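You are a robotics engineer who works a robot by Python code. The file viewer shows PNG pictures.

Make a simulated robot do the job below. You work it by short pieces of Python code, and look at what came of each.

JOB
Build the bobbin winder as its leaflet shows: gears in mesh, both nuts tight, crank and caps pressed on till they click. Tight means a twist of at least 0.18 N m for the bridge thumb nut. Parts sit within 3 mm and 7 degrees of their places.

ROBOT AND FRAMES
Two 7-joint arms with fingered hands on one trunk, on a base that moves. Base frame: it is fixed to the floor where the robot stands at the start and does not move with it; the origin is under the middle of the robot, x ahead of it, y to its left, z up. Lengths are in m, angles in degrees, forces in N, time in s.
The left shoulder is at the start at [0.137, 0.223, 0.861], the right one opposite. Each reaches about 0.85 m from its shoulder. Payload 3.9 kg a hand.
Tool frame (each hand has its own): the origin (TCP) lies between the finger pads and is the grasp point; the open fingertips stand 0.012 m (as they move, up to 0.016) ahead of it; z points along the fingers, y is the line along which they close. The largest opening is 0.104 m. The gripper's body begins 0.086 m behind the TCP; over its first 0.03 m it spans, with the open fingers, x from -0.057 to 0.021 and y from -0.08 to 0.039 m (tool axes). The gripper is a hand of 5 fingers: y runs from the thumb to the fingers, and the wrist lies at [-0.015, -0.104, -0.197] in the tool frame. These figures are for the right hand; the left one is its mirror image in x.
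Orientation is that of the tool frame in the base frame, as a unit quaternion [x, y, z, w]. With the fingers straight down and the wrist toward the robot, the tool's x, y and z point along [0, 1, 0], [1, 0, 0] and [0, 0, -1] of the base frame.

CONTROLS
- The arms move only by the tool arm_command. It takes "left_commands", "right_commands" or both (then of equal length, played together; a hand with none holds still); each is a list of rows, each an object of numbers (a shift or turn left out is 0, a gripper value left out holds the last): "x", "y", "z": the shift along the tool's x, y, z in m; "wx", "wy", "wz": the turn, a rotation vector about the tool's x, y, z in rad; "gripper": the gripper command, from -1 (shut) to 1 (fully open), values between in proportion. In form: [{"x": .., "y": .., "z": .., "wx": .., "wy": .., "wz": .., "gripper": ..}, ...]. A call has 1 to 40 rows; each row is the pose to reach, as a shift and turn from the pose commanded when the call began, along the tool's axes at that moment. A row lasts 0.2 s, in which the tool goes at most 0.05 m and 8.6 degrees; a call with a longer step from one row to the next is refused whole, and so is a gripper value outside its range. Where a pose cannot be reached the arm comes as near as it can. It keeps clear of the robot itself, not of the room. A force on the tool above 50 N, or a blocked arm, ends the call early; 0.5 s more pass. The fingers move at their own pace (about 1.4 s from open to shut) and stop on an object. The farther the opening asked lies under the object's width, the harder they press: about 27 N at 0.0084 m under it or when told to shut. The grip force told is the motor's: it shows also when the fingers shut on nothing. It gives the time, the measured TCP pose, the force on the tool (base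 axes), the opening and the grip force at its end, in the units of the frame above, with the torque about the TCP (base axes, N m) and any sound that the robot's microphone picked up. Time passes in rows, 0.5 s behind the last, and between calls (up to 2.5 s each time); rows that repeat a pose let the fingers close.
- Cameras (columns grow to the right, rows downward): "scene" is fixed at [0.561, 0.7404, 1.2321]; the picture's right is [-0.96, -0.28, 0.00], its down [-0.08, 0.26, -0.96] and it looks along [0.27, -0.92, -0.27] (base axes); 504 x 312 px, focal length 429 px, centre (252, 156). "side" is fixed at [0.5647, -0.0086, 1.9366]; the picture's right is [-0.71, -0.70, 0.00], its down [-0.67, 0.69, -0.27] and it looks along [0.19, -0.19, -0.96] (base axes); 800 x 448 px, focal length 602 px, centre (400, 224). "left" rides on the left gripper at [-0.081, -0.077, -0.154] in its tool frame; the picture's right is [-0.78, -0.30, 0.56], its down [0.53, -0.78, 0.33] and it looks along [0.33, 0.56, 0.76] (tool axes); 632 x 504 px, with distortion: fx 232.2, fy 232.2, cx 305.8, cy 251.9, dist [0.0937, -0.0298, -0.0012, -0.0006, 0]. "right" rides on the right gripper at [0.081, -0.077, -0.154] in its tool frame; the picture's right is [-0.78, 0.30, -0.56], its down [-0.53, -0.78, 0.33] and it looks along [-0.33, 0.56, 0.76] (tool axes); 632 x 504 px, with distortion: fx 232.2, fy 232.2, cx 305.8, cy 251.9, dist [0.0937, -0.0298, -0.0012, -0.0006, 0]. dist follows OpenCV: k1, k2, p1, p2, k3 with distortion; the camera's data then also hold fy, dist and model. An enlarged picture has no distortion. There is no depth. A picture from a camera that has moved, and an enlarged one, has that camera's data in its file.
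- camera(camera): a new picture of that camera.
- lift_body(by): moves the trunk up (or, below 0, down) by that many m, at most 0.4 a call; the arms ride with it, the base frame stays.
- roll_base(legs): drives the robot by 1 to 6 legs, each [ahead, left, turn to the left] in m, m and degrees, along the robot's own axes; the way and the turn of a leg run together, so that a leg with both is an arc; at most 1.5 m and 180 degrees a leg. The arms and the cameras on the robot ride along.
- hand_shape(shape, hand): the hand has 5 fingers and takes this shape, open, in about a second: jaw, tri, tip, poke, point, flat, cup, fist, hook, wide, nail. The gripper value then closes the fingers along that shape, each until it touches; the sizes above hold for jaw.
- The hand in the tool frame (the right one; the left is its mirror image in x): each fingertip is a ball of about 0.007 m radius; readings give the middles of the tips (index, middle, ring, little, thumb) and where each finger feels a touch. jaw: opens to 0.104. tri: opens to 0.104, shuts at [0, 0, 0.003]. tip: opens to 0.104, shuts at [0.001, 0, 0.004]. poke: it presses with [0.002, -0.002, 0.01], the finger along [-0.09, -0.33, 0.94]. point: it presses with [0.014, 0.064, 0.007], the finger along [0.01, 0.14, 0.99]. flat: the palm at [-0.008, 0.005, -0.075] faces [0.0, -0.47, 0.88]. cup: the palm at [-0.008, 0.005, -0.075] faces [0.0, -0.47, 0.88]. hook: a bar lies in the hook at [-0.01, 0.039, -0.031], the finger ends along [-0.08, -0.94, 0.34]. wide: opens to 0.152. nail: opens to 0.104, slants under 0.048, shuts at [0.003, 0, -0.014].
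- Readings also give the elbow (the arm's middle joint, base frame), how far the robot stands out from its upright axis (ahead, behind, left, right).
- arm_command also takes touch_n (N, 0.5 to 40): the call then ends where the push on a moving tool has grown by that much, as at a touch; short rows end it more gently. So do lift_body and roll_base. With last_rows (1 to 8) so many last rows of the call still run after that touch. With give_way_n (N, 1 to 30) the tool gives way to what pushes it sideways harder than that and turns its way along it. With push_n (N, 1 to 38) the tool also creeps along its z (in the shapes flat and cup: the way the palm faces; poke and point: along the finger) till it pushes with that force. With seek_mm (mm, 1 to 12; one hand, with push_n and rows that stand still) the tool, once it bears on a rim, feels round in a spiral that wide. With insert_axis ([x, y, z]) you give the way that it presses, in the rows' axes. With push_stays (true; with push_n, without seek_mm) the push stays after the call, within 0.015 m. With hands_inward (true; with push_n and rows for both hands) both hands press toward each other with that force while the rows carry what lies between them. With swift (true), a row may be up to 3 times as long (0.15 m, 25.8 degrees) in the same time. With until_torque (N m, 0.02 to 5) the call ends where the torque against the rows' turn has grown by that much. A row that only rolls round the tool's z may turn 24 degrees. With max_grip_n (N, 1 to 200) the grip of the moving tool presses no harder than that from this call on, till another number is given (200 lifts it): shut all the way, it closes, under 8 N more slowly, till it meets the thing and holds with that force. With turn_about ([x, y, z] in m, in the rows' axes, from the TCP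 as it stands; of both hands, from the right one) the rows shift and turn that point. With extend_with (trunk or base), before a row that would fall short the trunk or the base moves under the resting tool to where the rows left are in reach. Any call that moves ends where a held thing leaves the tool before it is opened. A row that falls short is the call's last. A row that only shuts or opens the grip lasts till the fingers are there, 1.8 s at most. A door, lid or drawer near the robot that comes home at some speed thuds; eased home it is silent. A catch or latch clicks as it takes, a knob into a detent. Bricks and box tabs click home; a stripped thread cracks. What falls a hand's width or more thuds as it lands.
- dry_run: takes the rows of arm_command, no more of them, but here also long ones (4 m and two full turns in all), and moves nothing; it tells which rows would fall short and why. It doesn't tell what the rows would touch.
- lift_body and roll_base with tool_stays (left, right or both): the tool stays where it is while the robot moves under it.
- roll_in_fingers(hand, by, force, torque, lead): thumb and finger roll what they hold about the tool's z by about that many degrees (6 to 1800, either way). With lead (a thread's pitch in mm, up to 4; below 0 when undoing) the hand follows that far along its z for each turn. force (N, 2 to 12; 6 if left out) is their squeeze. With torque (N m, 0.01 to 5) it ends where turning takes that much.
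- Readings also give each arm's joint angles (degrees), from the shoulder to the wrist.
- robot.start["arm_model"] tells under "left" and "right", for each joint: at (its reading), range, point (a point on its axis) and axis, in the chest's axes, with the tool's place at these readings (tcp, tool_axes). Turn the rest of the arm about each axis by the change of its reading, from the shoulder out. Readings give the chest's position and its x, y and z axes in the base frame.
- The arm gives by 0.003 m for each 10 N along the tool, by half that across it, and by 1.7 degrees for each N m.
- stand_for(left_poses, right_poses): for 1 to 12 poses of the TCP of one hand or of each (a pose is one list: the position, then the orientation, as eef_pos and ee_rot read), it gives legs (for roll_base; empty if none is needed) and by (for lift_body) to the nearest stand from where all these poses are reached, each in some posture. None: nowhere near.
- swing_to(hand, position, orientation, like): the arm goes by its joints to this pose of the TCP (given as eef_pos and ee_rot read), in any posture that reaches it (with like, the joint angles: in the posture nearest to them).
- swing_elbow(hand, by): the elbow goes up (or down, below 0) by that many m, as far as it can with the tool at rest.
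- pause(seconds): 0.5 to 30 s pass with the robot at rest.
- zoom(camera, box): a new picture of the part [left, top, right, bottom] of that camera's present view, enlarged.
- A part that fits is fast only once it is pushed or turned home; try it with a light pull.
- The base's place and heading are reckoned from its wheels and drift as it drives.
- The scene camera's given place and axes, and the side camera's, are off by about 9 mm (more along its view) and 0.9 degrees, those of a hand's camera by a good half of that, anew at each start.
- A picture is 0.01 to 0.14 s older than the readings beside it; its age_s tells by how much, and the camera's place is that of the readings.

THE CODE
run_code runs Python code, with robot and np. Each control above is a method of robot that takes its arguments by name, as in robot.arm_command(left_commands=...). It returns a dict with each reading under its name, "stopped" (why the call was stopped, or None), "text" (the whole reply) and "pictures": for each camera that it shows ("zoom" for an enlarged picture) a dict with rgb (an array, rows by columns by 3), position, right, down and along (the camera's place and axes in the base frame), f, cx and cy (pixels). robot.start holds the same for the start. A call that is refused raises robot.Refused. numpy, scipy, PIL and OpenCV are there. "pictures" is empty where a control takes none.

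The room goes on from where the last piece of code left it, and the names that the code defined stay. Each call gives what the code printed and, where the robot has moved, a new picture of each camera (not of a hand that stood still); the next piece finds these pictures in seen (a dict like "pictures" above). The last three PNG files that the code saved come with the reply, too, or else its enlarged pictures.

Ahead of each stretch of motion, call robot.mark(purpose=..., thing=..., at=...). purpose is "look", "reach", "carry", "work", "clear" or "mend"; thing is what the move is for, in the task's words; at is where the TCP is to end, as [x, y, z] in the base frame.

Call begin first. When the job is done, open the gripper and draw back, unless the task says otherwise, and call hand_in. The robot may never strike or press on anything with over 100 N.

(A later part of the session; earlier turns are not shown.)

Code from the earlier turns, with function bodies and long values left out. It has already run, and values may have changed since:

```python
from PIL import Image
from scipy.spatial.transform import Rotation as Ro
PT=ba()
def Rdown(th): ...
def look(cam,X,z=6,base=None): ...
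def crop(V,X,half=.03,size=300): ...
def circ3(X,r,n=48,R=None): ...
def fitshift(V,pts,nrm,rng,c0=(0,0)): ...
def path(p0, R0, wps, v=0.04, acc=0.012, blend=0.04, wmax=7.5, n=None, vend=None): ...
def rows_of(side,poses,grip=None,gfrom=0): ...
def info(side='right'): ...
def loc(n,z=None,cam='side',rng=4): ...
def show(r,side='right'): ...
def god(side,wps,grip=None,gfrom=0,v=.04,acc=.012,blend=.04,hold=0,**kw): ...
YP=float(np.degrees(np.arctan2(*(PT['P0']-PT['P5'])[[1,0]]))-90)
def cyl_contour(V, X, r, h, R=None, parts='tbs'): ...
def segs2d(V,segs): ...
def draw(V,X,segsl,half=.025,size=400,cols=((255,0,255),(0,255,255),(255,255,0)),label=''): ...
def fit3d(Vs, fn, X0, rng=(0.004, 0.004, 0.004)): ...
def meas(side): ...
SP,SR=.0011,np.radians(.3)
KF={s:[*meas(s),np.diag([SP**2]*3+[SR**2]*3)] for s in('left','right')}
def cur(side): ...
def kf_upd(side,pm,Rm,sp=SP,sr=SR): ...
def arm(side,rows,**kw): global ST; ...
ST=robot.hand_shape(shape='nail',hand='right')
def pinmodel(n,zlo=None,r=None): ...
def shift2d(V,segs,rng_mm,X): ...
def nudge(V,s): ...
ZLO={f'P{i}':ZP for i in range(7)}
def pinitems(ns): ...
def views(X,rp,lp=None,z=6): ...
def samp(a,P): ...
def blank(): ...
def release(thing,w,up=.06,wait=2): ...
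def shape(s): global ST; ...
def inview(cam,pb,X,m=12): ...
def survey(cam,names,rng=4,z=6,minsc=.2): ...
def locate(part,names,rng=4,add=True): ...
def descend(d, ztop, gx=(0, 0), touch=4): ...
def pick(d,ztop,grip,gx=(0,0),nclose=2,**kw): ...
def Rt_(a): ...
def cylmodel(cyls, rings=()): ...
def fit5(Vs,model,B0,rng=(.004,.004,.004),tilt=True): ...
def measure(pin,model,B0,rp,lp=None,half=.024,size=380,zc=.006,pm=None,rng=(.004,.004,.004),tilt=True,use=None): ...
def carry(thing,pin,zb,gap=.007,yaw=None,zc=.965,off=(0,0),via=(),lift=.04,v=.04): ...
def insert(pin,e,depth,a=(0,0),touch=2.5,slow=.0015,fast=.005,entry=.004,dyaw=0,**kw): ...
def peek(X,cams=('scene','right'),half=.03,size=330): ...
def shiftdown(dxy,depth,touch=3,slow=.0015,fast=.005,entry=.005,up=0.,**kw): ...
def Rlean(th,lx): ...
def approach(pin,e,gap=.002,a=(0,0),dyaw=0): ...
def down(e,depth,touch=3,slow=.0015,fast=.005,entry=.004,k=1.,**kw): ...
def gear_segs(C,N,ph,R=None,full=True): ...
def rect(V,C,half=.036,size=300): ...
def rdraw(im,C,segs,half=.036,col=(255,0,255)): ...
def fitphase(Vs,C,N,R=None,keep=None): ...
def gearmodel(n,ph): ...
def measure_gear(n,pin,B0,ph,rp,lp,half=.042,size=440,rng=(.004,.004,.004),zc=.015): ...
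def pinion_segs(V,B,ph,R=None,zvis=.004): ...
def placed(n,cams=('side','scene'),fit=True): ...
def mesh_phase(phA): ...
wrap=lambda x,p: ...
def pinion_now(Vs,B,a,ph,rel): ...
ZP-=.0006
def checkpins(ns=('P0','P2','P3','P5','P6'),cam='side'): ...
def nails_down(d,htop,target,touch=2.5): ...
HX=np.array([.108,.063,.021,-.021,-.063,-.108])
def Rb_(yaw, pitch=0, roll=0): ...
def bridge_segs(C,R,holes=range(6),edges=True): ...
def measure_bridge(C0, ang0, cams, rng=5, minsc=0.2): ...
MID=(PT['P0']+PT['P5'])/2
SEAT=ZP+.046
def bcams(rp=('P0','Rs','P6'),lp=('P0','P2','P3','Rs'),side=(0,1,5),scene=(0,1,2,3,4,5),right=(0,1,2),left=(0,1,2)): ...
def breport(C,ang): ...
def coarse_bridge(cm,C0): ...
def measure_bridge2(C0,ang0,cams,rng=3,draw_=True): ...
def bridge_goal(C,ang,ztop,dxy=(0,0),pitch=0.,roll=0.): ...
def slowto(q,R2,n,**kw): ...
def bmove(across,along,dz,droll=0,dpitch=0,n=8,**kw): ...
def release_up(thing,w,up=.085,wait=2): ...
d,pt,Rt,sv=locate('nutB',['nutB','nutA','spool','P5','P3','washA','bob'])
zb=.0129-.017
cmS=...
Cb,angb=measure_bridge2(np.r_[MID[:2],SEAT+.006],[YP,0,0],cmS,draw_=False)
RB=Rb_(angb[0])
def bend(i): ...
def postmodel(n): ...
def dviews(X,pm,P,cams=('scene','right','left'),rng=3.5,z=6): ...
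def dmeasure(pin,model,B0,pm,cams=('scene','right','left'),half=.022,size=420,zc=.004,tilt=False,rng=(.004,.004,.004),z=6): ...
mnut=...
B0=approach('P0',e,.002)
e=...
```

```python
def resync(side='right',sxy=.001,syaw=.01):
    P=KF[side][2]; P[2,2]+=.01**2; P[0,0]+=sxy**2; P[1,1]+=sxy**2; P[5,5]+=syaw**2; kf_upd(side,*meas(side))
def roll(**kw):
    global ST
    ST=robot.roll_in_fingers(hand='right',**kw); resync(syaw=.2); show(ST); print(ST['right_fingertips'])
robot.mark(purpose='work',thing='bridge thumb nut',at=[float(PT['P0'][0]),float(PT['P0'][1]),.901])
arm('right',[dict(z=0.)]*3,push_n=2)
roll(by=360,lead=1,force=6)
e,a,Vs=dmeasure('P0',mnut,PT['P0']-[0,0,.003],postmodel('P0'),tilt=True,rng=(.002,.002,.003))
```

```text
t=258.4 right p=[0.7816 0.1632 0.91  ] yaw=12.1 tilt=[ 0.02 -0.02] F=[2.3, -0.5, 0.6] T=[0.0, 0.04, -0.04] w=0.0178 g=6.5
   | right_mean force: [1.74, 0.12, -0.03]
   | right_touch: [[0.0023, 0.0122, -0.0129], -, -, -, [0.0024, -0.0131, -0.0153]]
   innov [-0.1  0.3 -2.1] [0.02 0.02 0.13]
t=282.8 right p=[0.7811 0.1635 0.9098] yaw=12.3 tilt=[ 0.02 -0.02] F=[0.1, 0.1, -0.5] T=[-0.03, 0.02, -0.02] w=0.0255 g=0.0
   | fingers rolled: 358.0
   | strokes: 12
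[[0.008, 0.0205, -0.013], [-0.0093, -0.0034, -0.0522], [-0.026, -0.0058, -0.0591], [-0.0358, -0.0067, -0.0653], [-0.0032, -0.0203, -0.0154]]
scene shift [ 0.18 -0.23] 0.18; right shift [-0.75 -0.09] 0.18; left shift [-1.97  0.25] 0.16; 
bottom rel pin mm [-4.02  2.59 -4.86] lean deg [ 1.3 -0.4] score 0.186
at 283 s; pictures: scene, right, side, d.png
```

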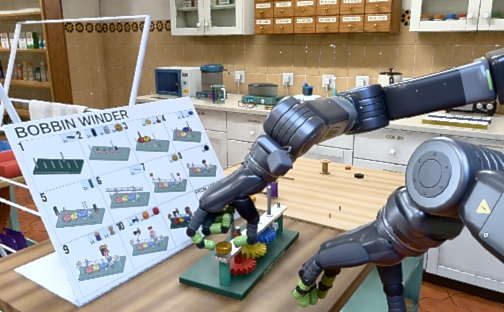

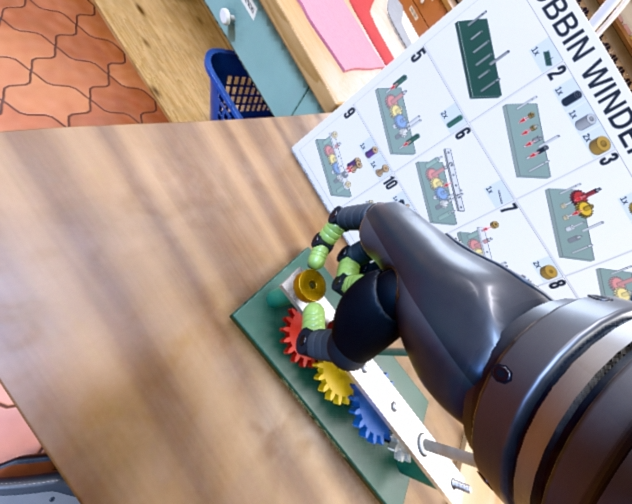

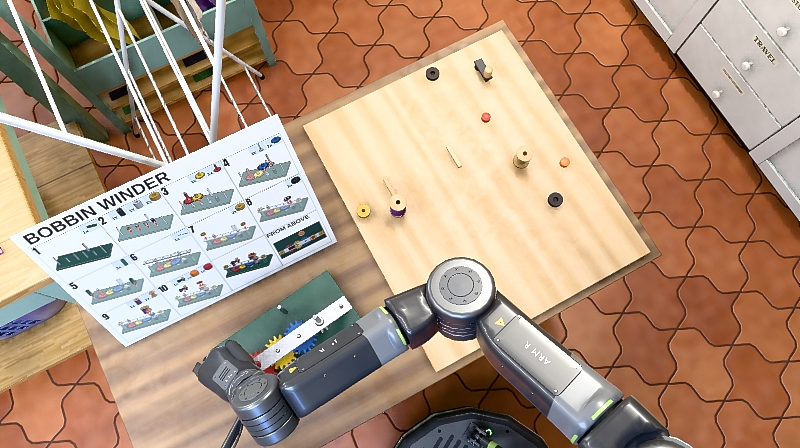

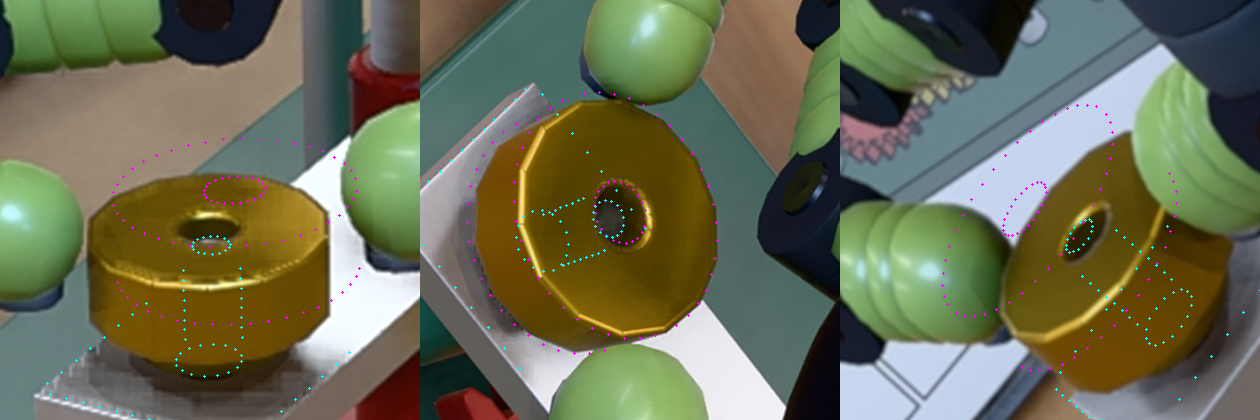

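```python
def nutgap(pin,cams=('scene',)):
    Vs=[look(c,PT[pin]) for c in cams]
    B,sc=fit3d(Vs,mnut,np.r_[PT[pin][:2],SEAT+.006+.006],(.0005,0,.008)); print('collar over bridge mm',round((B[2]-SEAT-.006)*1000,2),'xy',((B-PT[pin])[:2]*1000).round(1),round(float(sc),3))
    X=PT[pin]-[0,0,.005]; ims=[draw(Vs[0],X,[mnut(Vs[0],B)],half=.02,size=450),crop(look('left',X),X,.022,450)[0],crop(look('right',X),X,.022,450)[0]]
    Image.fromarray(np.hstack(ims)).save('d.png'); return B
Bn=nutgap('P0')
```

```text
collar over bridge mm 2.35 xy [0.1 0. ] 0.333
at 283 s; pictures: d.png
```

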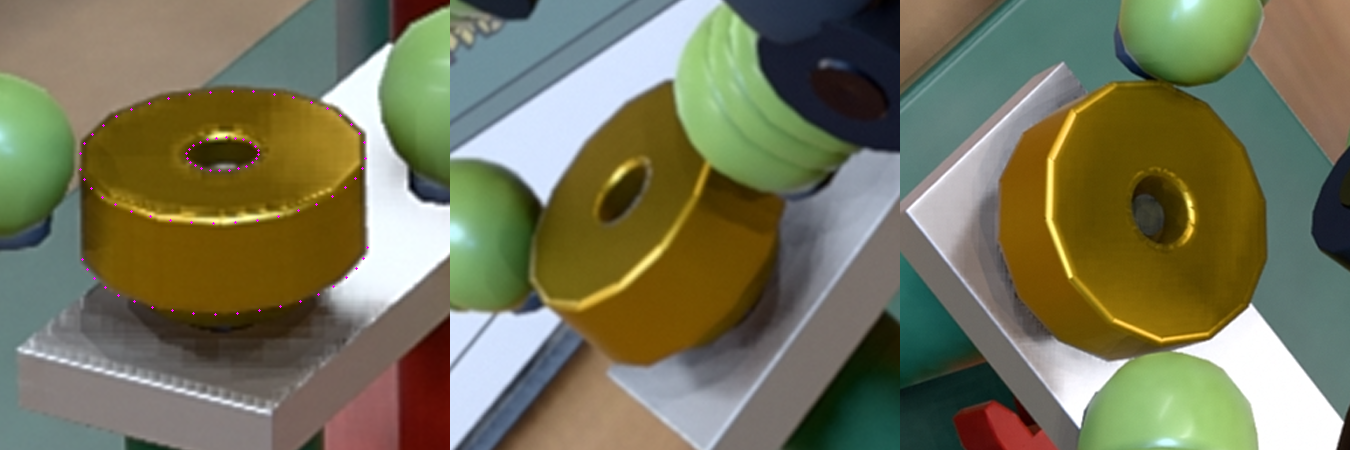

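```python
arm('right',[dict(z=z) for z in(.002,.005,.007)],touch_n=4)
roll(by=1000,lead=1,force=7,torque=.26)
Bn=nutgap('P0')
```

```text
t=283.9 right p=[0.781  0.1629 0.9029] yaw=12.3 tilt=[ 0.03 -0.03] F=[0.0, 0.1, -0.5] T=[0.04, -0.02, 0.06] w=0.0281 g=0.0
   innov [-0.1 -1.8  0.1] [-0.05 -0.07  0.  ]
t=362.1 right p=[0.7794 0.1667 0.9171] yaw=45.9 tilt=[0.06 0.  ] F=[0.2, 0.1, 0.8] T=[0.01, 0.04, 0.01] w=0.0 g=8.6
   | right_mean force: [0.01, 0.18, -0.02]
   | fingers rolled: 843.0
   | strokes: 25
   | stopped: the grip shut on nothing
[[0.0047, 0.003, -0.0143], [-0.0082, -0.0017, -0.0587], [-0.0256, -0.0036, -0.0646], [-0.036, -0.0051, -0.0707], [0.0024, -0.007, -0.0149]]
collar over bridge mm -0.35 xy [-0.1  0. ] 0.224
at 362 s; pictures: scene, right, side, d.png
```

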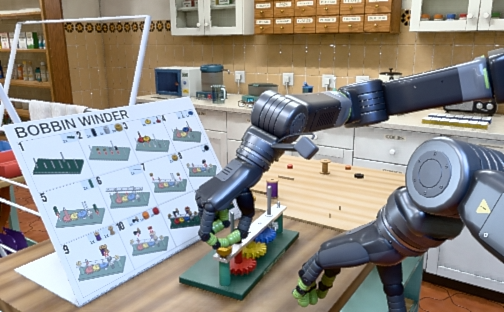

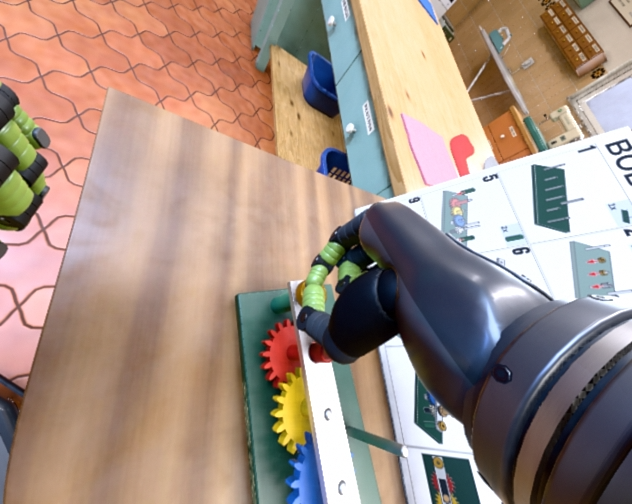

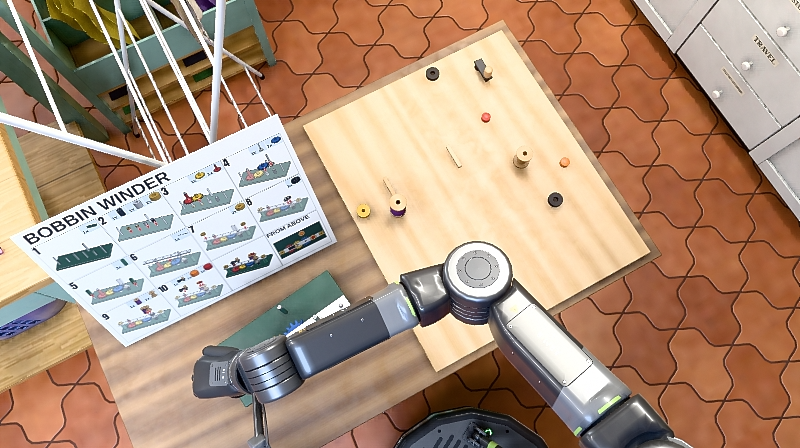

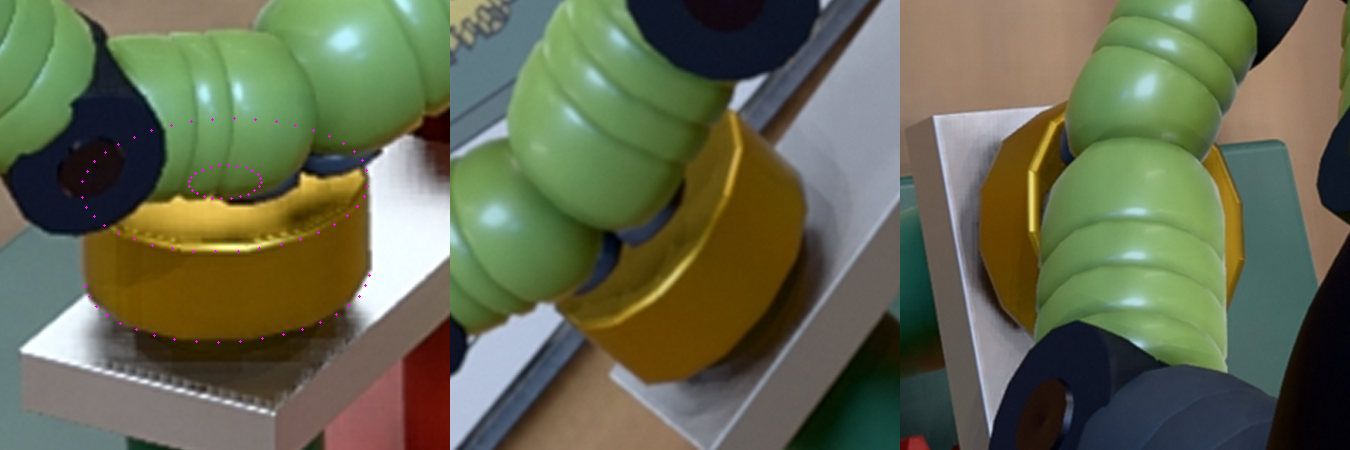

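```python
def show(r,side='right'):
    p,R=cur(side); yaw=np.degrees(np.arctan2(R[1,1],R[0,1]))
    print(f"t={r['time']} {side} p={p} yaw={yaw:.1f} tilt={np.degrees(R[:2,2]).round(2)} F={r[side+'_force']} T={r[side+'_torque']} w={r[side+'_gripper_width']} g={r[side+'_gripper_force']}")
    known=('time:','left_eef','left_ee_','left_force:','left_torque:','left_grip','left_shape','left_fingertips','left_joint','left_elbow','right_eef','right_ee_','right_force:','right_torque:','right_grip','right_shape','right_fingertips','right_joint','right_elbow','trunk travel','robot x','stands out','chest ','right joints allow','left joints allow')+(('left_mean',) if side=='right' else ())
    for l in r['text'].split('\n'):
        if not l.startswith(known): print('   |',l.replace('; the commanded pose now lies on the row\'s line, as far along as the tool got',''))
KF['right'][0],KF['right'][1]=meas('right')[0],Rdown(np.degrees(np.arctan2(meas('right')[1][1,1],meas('right')[1][0,1]))); KF['right'][2]=np.diag([SP**2]*3+[np.radians(.1)**2]*2+[SR**2])
robot.mark(purpose='work',thing='bridge thumb nut',at=[float(PT['P0'][0]),float(PT['P0'][1]),.90])
Rg=Rdown(8); T=np.r_[PT['P0'][:2],.8997]-Rg@[.0025,0,0]-[.0008,.0012,0]; p,R=cur('right')
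ps=path(p,R,[(T+[0,0,.02],Rg)],n=7)+[(T+[0,0,z],Rg) for z in(.016,.011,.007,.004,.002,0)]
arm('right',rows_of('right',ps,.037),touch_n=4)
peek(PT['P0']-[0,0,.005],('scene','right','left'),half=.026,size=380)
```

```text
t=365.1 right p=[0.7827 0.1635 0.8991] yaw=7.9 tilt=[0.05 0.  ] F=[0.9, -0.3, 0.8] T=[-0.02, -0.04, 0.02] w=0.0359 g=0.1
   innov [ 0.4 -0.1 -1.2] [ 0.03 -0.48 -0.3 ]
at 365 s; pictures: scene, right, side, d.png
```

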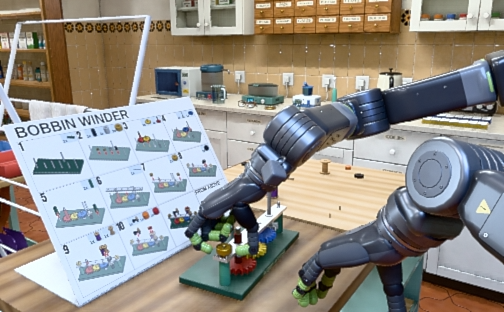

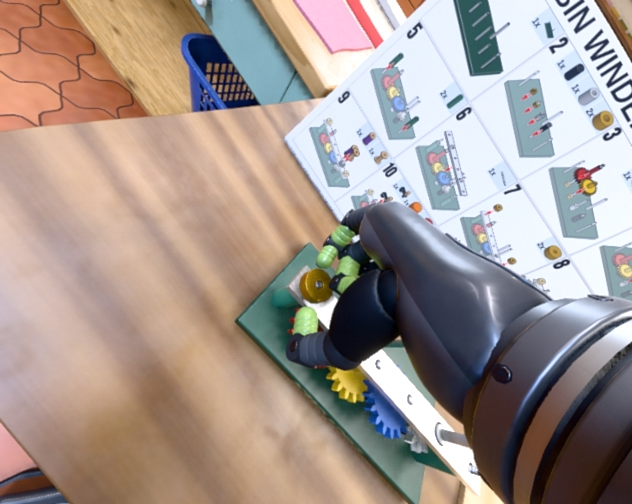

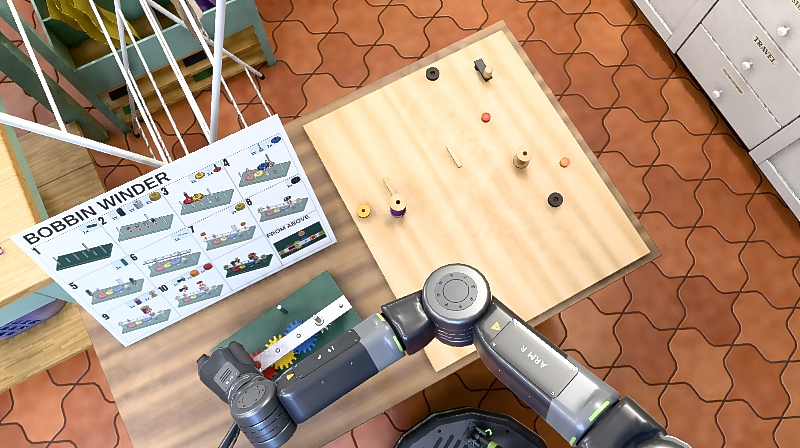

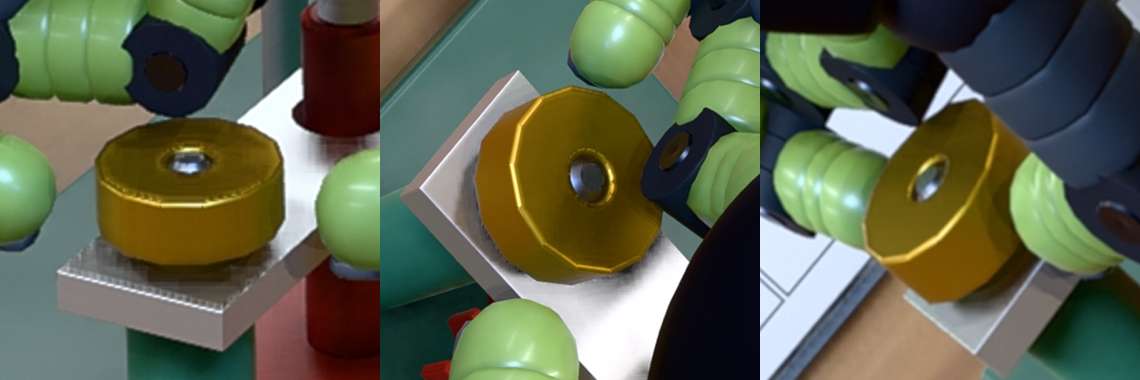

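```python
arm('right',[dict(gripper=-1)]*4,max_grip_n=20); print(ST['right_fingertips'])
def twist(deg,tq,step=2.,about=(.0025,0,0)):
    global ST
    c=np.array(about); rows=[]
    for th in np.arange(step,deg+1e-6,step):
        d_=c-Ro.from_euler('z',th,degrees=True).apply(c); rows.append(dict(x=float(d_[0]),y=float(d_[1]),wz=float(np.radians(th))))
    arm('right',rows,until_torque=tq); print(ST['right_fingertips'])
twist(30,.25)
peek(PT['P0']-[0,0,.005],('scene','right','left'),half=.026,size=380)
```

```text
t=366.9 right p=[0.7822 0.1641 0.899 ] yaw=7.8 tilt=[0.08 0.02] F=[0.5, -1.5, 1.5] T=[0.03, 0.01, -0.13] w=0.0212 g=20.0
   | right_mean force: [0.61, -0.38, 0.25]
   | right_touch: [[0.0058, 0.0142, -0.0057], -, -, -, [-0.0007, -0.015, -0.0068]]
   innov [-1.4  1.6 -0.4] [ 0.1  -0.35 -0.23]
[[0.0014, 0.018, -0.0126], [-0.0073, -0.0042, -0.0563], [-0.0252, -0.0068, -0.0624], [-0.0356, -0.0073, -0.0672], [0.0021, -0.0201, -0.014]]
t=371.1 right p=[0.781  0.1643 0.8987] yaw=-16.0 tilt=[0.11 0.02] F=[0.1, 1.3, 1.4] T=[-0.02, 0.0, 0.19] w=0.0195 g=19.8
   | right_touch: [[0.0003, 0.0119, -0.0077], -, -, -, [0.0001, -0.0148, -0.0084]]
   | stopped in row 13 (right hand): the torque grew by the amount asked; the commanded pose is now the measured one
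   innov [-0.7  0.8 -0.3] [ 0.01 -0.33  0.02]
[[0.0046, 0.0171, -0.0132], [-0.0081, -0.0035, -0.0592], [-0.0248, -0.0053, -0.065], [-0.0368, -0.0044, -0.0713], [0.0012, -0.0191, -0.0151]]
at 371 s; pictures: scene, right, side, d.png
```

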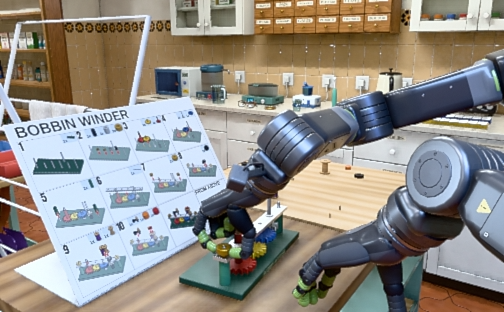

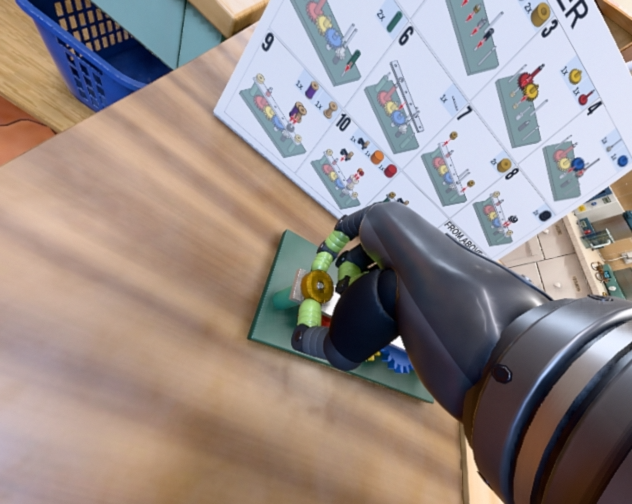

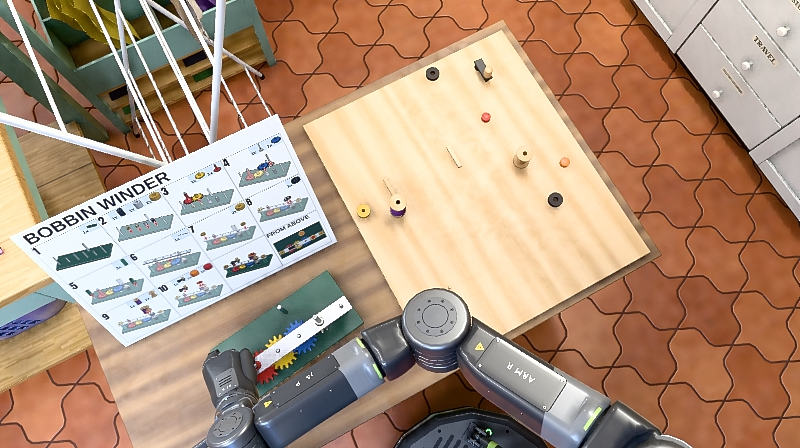

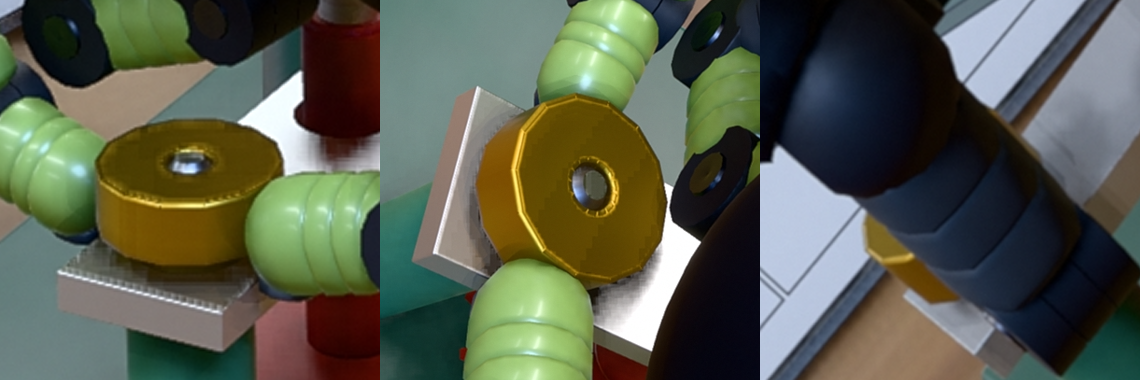

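```python
def nutphase(pin,cam='scene',B=None):
    V=look(cam,PT[pin]); B=np.r_[PT[pin][:2],SEAT+.006] if B is None else B; phs=np.arange(0,30,.5); sc=[]
    d_=V.o-B; az=np.arctan2(d_[1],d_[0])
    def mod(ph):
        A=np.radians(ph+30*np.arange(13)); S=[]
        for r,z,front in((.0128,.0125,False),(.013,.0042,True)):
            P=np.c_[r*np.cos(A),r*np.sin(A),np.full(13,z)]+B
            for k in range(12):
                if not front or np.cos((A[k]+A[k+1])/2-az)>.2: S.append(P[k]+np.outer(np.linspace(.05,.95,7),P[k+1]-P[k]))
        return S
    best=(-1,0,0)
    for ph in phs:
        s,c=fitshift(V,*segs2d(V,mod(ph)),1.5); sc.append(c)
    sc=np.array(sc); k=np.angle((sc*np.exp(2j*np.pi*phs/30)).sum())/2/np.pi*30%30
    return round(float(k),1)
print('nut phase',nutphase('P0'))
resync(syaw=.1); robot.mark(purpose='mend',thing='bridge thumb nut',at=[float(PT['P0'][0]),float(PT['P0'][1]),.9015])
p,R=cur('right'); Rg=Rdown(10); T=np.r_[PT['P0'][:2],.9016]-Rg@[.0025,0,0]-[.0008,.001,0]
arm('right',rows_of('right',[(p,R)]+path(p,R,[(T,Rg)],n=6),.033))
arm('right',[dict(gripper=-1)]*4,max_grip_n=18); print(ST['right_fingertips'],'nut phase',nutphase('P0'))
peek(PT['P0']-[0,0,.005],('scene','right','left'),half=.026,size=380)
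```

```text
nut phase 3.4
t=373.9 right p=[0.7831 0.1641 0.901 ] yaw=9.7 tilt=[0.05 0.03] F=[0.1, 0.0, -0.1] T=[0.02, -0.02, 0.03] w=0.0333 g=0.0
   innov [ 1.8  1.  -1.3] [ 0.38 -0.62 -0.59]
t=376.0 right p=[0.7831 0.1641 0.9009] yaw=9.7 tilt=[0.1  0.03] F=[-2.0, -1.5, 0.1] T=[-0.01, -0.05, 0.06] w=0.017 g=18.2
   | right_mean force: [-0.76, -0.23, 0.19]
   | right_touch: [[0.0015, 0.0112, -0.014], -, -, -, [0.0016, -0.0133, -0.0149]]
   innov [-0.  -0.1 -0.2] [ 0.02 -0.6  -0.14]
[[0.0033, 0.0147, -0.014], [-0.0078, -0.0026, -0.0578], [-0.0246, -0.0056, -0.0653], [-0.0362, -0.0066, -0.0706], [0.0021, -0.0184, -0.0154]] nut phase 28.3
at 376 s; pictures: scene, right, side, d.png
```

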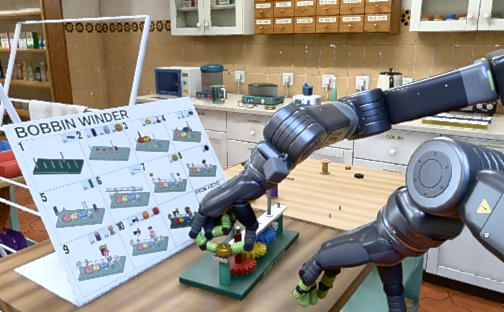

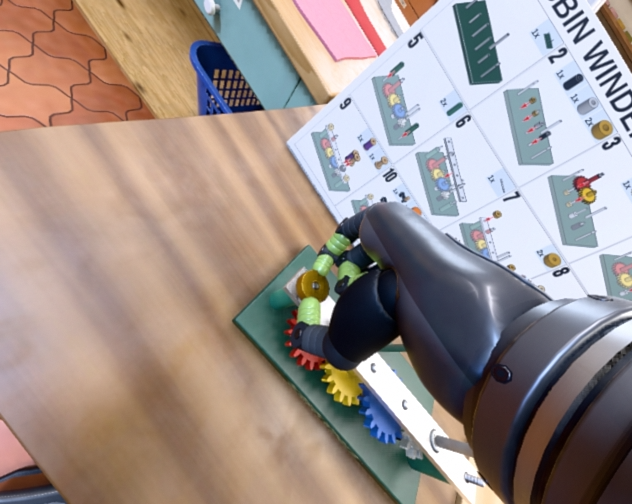

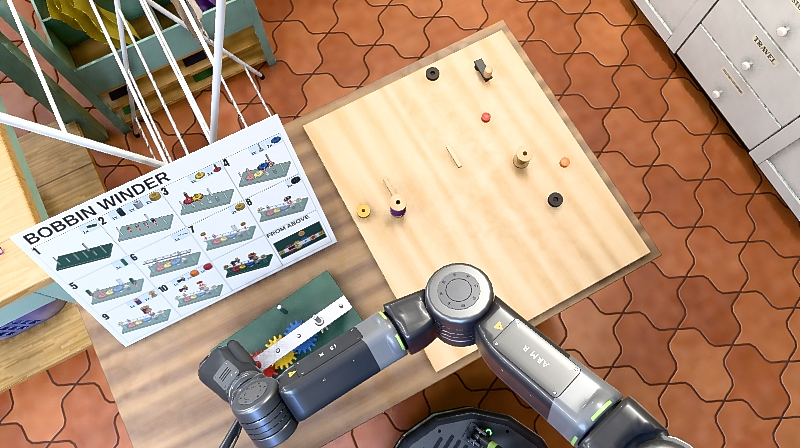

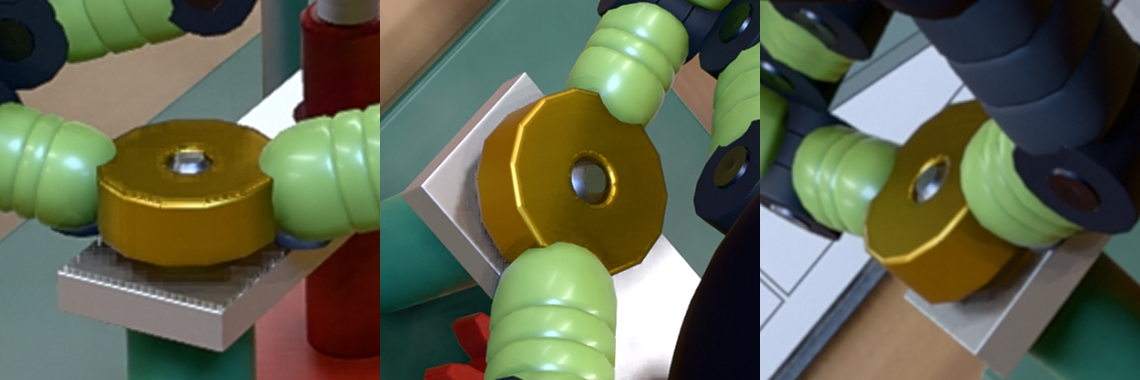

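```python
robot.mark(purpose='work',thing='bridge thumb nut',at=[float(PT['P0'][0]),float(PT['P0'][1]),.901])
Vn0=look('scene',PT['P0']); im0=crop(Vn0,PT['P0']-[0,0,.005],.02,420)[0]
twist(40,.24,about=(.0016,-.001,0)); print('nut phase',nutphase('P0'),[robot.camera(camera='scene').get('right_torque') for _ in range(3)])
X=PT['P0']-[0,0,.005]; Image.fromarray(np.hstack([im0,crop(look('scene',PT['P0']),X,.02,420)[0],crop(look('right',X),X,.024,420)[0]])).save('d.png')
```

```text
t=382.0 right p=[0.7815 0.1619 0.9008] yaw=-23.2 tilt=[0.13 0.02] F=[-5.3, -7.8, 0.2] T=[0.11, -0.11, 0.33] w=0.0149 g=18.0
   | right_touch: [[0.0053, 0.0101, -0.0146], -, -, -, [0.0048, -0.0136, -0.0145]]
   | stopped in row 18 (right hand): the torque grew by the amount asked; the commanded pose is now the measured one
   innov [-3.1 -8.1 -0.1] [-0.13 -0.38 -0.02]
[[0.0051, 0.0135, -0.0143], [-0.0081, -0.0026, -0.0595], [-0.0246, -0.0035, -0.0658], [-0.038, -0.0044, -0.0705], [0.0026, -0.0169, -0.0147]]
nut phase 29.9 [None, None, None]
at 382 s; pictures: scene, right, side, d.png
```

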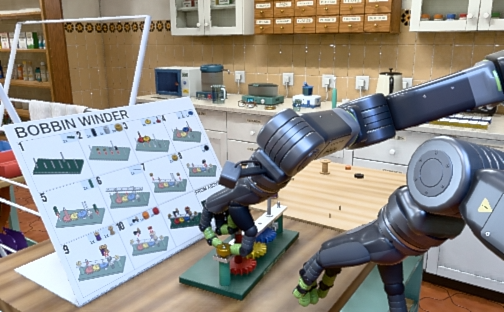

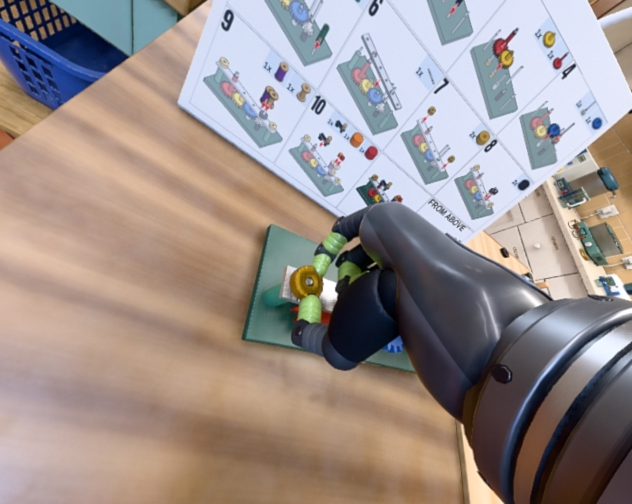

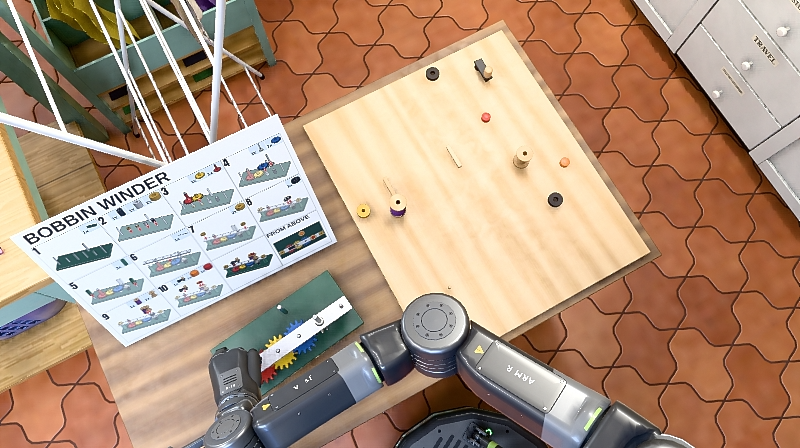

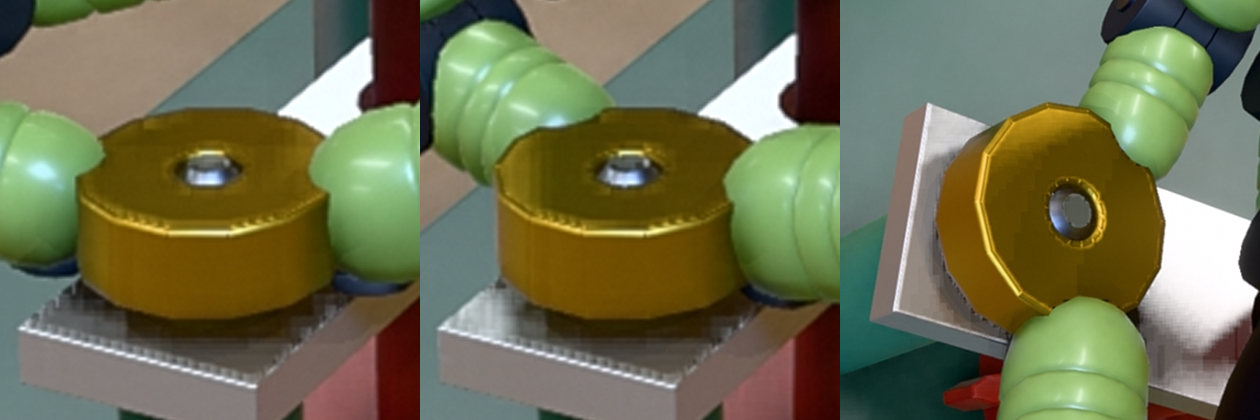

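```python
pm_,Rm_=meas('right'); KF['right'][0]=pm_; KF['right'][1]=Rm_; KF['right'][2]=np.diag([SP**2]*3+[SR**2]*3)
release_up('bridge thumb nut',.04,.07)
X,sc,_,_=loc('nutA'); print(X,sc,PT['nutA'])
T=np.r_[PT['nutA'][:2],.878]
robot.mark(purpose='reach',thing='bridge thumb nut',at=[float(T[0]),float(T[1]),.843])
god('right',[([.77,.12,1.0],Rdown(-12)),([.775,-.08,1.0],Rdown(-3)),([T[0]-.005,T[1],.95],Rdown(3)),(T,None)],grip=.038,blend=.05); info()
d,pt,Rt,sv=locate('nutA',['nutA','spool','P5','P6'])
checkpins(('P0','P2','P3','P6'))
Bn=nutgap('P0'); peek(PT['nutA'],('right','side'),half=.05,size=350)
```

```text
t=385.7 right p=[0.7803 0.1575 0.9704] yaw=-23.2 tilt=[0.35 0.03] F=[0.6, -0.7, -0.3] T=[0.01, 0.01, 0.03] w=0.0406 g=0.0
   innov [ 2.2  4.1 -0.8] [ 0.45  0.16 -0.09]
[ 0.8534 -0.201   0.8599] 0.4314280283618455 [ 0.8534 -0.2011  0.8599]
t=390.0 right p=[ 0.8532 -0.1997  0.8775] yaw=3.0 tilt=[-0.05  0.1 ] F=[-0.9, -0.1, 0.4] T=[-0.04, -0.03, 0.0] w=0.0393 g=0.1
   innov [-0.4  4.1  0. ] [ 0.32  0.17 -0.25]
tips [[0.0019, 0.0259, -0.014], [-0.0095, -0.0036, -0.0471], [-0.0252, -0.0076, -0.055], [-0.0354, -0.0082, -0.0622], [0.0009, -0.0272, -0.0148]] 
q [65.7, 57.9, -72.2, 86.9, 52.2, -55.6, 43.9] elbow [0.5017, -0.3881, 1.1099] chest [0.2031, 0.0571, 1.1871]
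pnp [-0.11 -0.27 -0.63  0.01 -0.04 -0.03] {'nutA': 0.4, 'spool': 0.3}
tool by cam [ 0.8551 -0.1966  0.8771] [-0.2   0.29] minus cmd mm [ 1.9  3.1 -0.5] | part in tool [-0.0045 -0.0018  0.0171]
pins moved {'P0': [0.1, 0.0, 0.53], 'P2': [0.1, -0.0, 0.37], 'P3': [0.0, 0.1, 0.37], 'P6': [0.0, 0.0, 0.35]}
collar over bridge mm -0.15 xy [0.1 0. ] 0.342
at 390 s; pictures: scene, right, side, d.png
```

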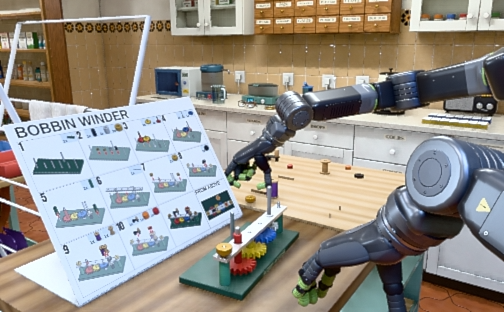

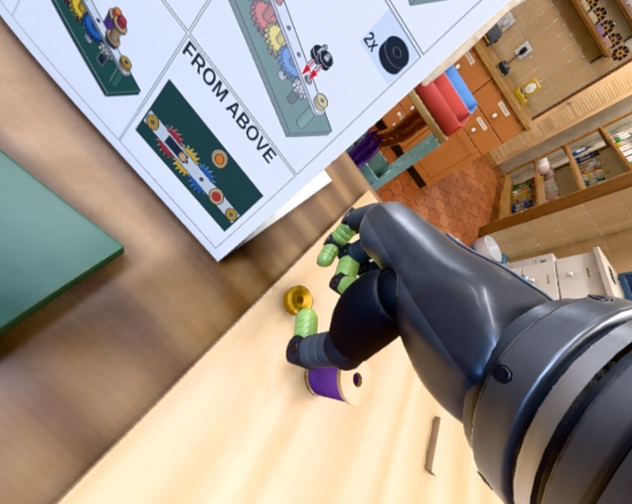

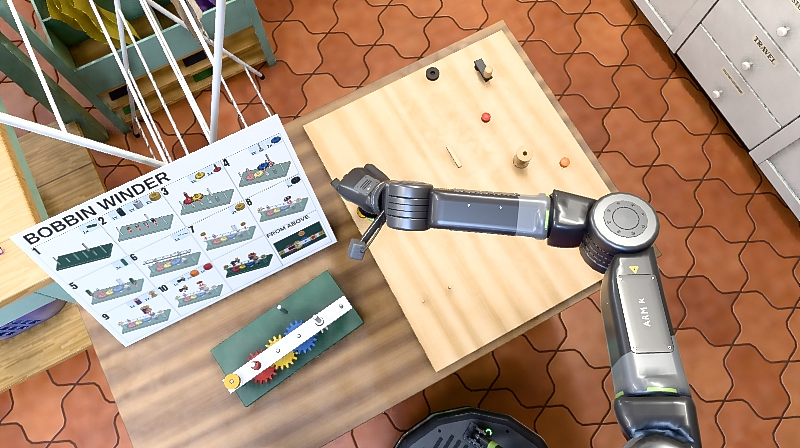

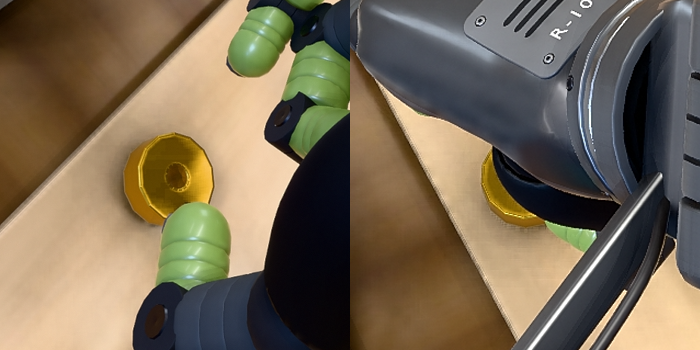

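```python
resync(sxy=.003,syaw=0)
pick(d,-.017,6,gx=(.0025,-.0005),nclose=3)
zb=.0129-.017; BIAS=np.array([.0018,.0012,0])
B0=carry('bridge thumb nut','P5',zb,gap=.007,yaw=5,zc=.945,lift=.05,via=[([.82,-.17,.945],Rdown(4))],off=(.0025,0),v=.035)
e,a,Vs=dmeasure('P5',mnut,B0,postmodel('P5'),cams=('scene','right'))
```

```text
t=393.5 right p=[ 0.8513 -0.2035  0.8441] yaw=2.9 tilt=[-0.09  0.16] F=[-0.3, 0.1, 0.2] T=[0.03, -0.01, -0.02] w=0.0187 g=6.0
   | right_mean force: [-0.01, -0.19, 0.09]
   | right_touch: [[0.0028, 0.0126, -0.0127], -, -, -, [0.0032, -0.0124, -0.0145]]
   innov [-0.4 -0.5  0.4] [ 0.18  0.1  -0.19]
tips [[0.0033, 0.0161, -0.0136], [-0.0094, -0.003, -0.0552], [-0.0252, -0.0075, -0.0637], [-0.0361, -0.0061, -0.0682], [0.0026, -0.0184, -0.0154]]
t=396.1 right p=[ 0.7451 -0.05    0.9207] yaw=5.0 tilt=[ 0.03 -0.04] F=[0.5, 0.8, -0.7] T=[-0.02, -0.04, 0.04] w=0.0183 g=5.9
   | right_touch: [[0.0031, 0.0115, -0.0129], -, -, -, [0.0028, -0.0116, -0.0152]]
   innov [ 1.7 -2.3 -1.1] [-0.32 -0.18 -0.06]
q [68.4, 50.7, -74.0, 114.4, 41.3, -79.5, 68.6] elbow [0.5296, -0.3527, 1.1026]
scene shift [-0.07  0.07] 0.27; right shift [-0.78 -0.27] 0.19; 
bottom rel pin mm [ 0.65 -2.3   5.35] lean deg [0. 0.] score 0.271
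at 396 s; pictures: scene, right, side, d.png
```

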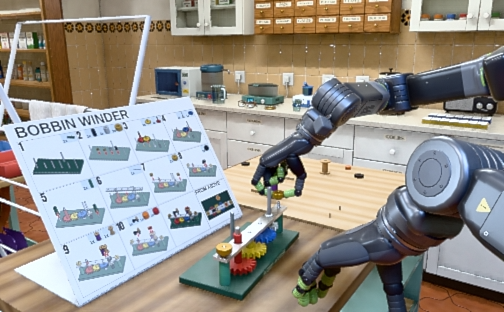

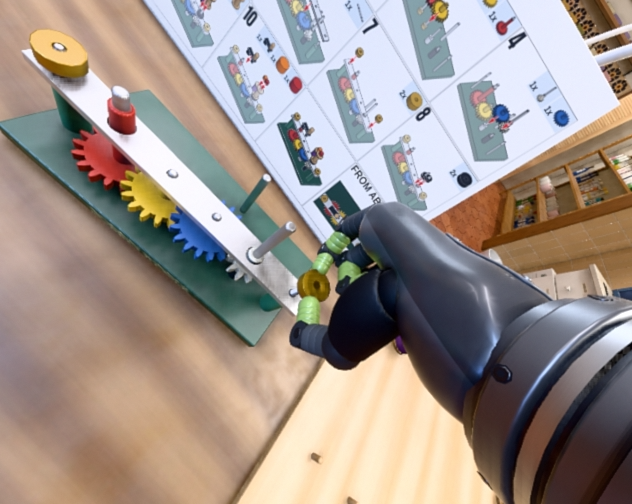

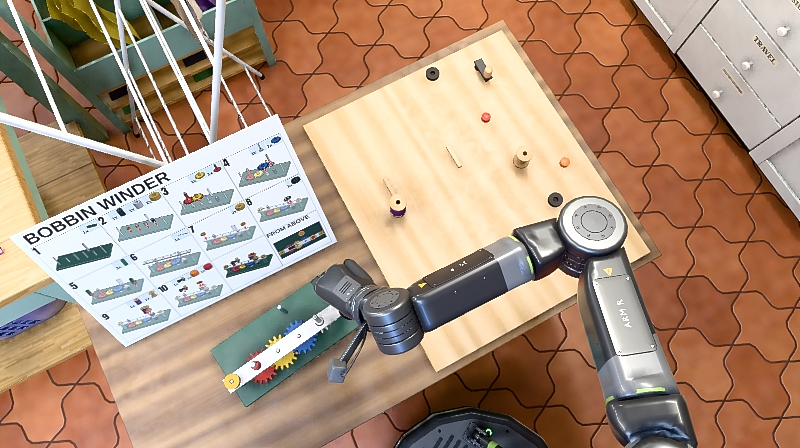

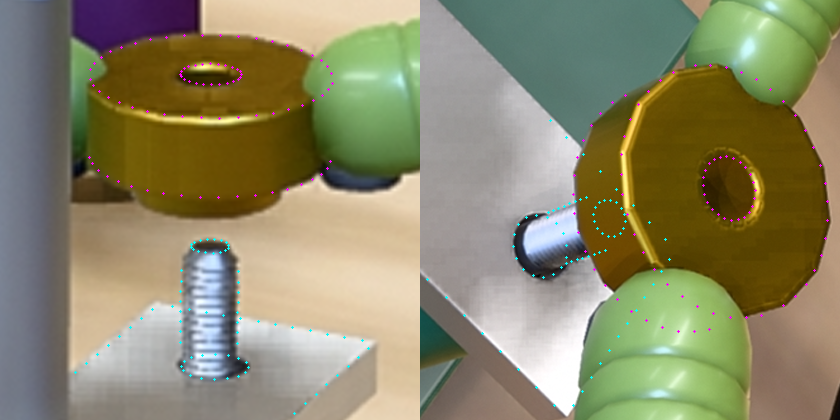

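```python
B0=approach('P5',e,.002)
e,a,Vs=dmeasure('P5',mnut,B0,postmodel('P5'),cams=('scene','right'),rng=(.0035,.0035,.0025))
if np.linalg.norm(e[:2])<.002:
    p,R=cur('right'); q=p-np.r_[e[:2],0]*.7; z0=p[2]-e[2]
    arm('right',rows_of('right',[(q,R)]*18),push_n=2.5); print('depth',z0-cur('right')[0][2])
    Bn=nutgap('P5')
```

```text
t=397.0 right p=[ 0.7442 -0.0476  0.9175] yaw=5.0 tilt=[ 0.02 -0.07] F=[-0.4, 0.1, -0.3] T=[0.01, -0.01, 0.01] w=0.0183 g=5.6
   | right_touch: [[0.0024, 0.0126, -0.013], -, -, -, [0.0031, -0.0119, -0.0149]]
   innov [-0.9  0.6  0.4] [-0.28  0.01  0.11]
scene shift [-0.13 -0.07] 0.26; right shift [0.45 0.75] 0.15; 
bottom rel pin mm [-0.72  3.73  2.57] lean deg [0. 0.] score 0.278
at 397 s; pictures: scene, right, side, d.png
```

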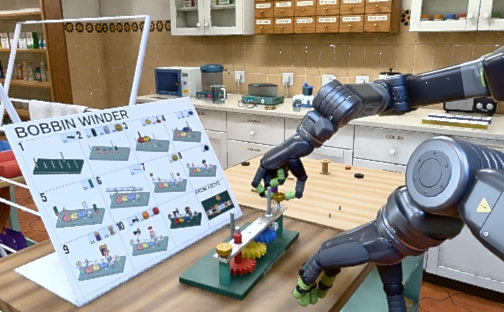

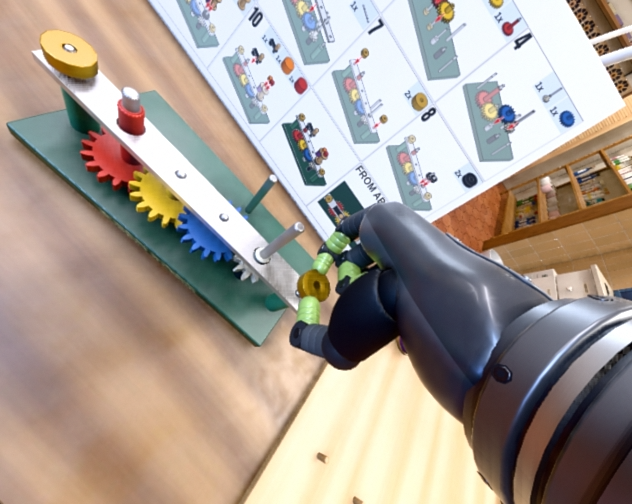

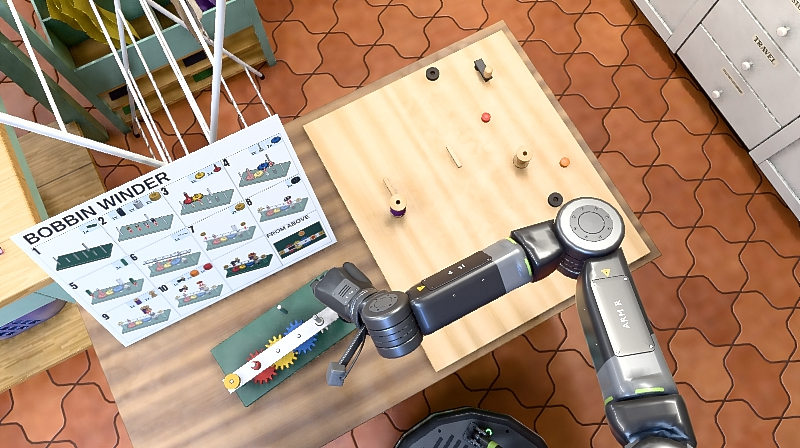

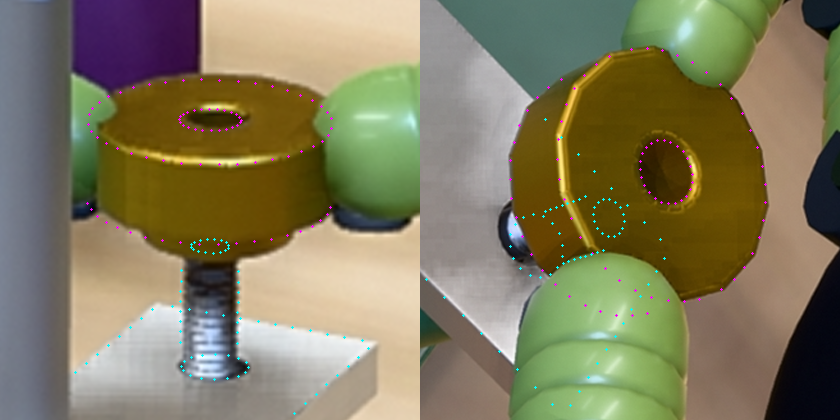

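```python
def holemodel(i): return lambda V,Y:[S+(Y-PT[f'P{i}']) for S in [circ3(Cb+RB[:,0]*HX[i],.0035,20)]+[Cb+np.array([[x,s_*.0125,0] for x in HX[i]+np.linspace(-.015,.015,8)])@RB.T for s_ in(1,-1)]]+[circ3(Y,.002,12)]
def LM(ns):
    out=[]
    for n in ns:
        if n in('P2','P3'): out.append((n,PT[n],holemodel(int(n[1]))))
        elif n in('P0','P5'): out.append((n,PT[n],lambda V,Y:[circ3(Y,.002,16),circ3(Y-[0,0,.0003],.0127,32)]))
        elif n=='e5': out.append((n,PT['P5'],postmodel('P5')))
        else: out.append((n,PT[n],pinmodel(n,ZLO[n]+.003)))
    return out
e,a,Vs=measure('P5',mnut,PT['P5']+[-.0005,.001,.002],LM(['P0','P2','P3','P6']),None,zc=.004,half=.022,size=420,pm=postmodel('P5'),tilt=False)
```

```text
right pnp [ 1.3   0.47  0.46  0.06 -0.1  -0.23] {'P0': 0.6, 'P2': 2.1, 'P3': 1.0, 'P6': 4.0}
bottom rel pin mm [-0.15  1.5   1.85] lean deg [0. 0.] score 0.279
tool by cam - cmd [1.3 1.5 0.4] bottom in tool [ 0.0018  0.0007 -0.0023]
at 397 s; pictures: d.png
```

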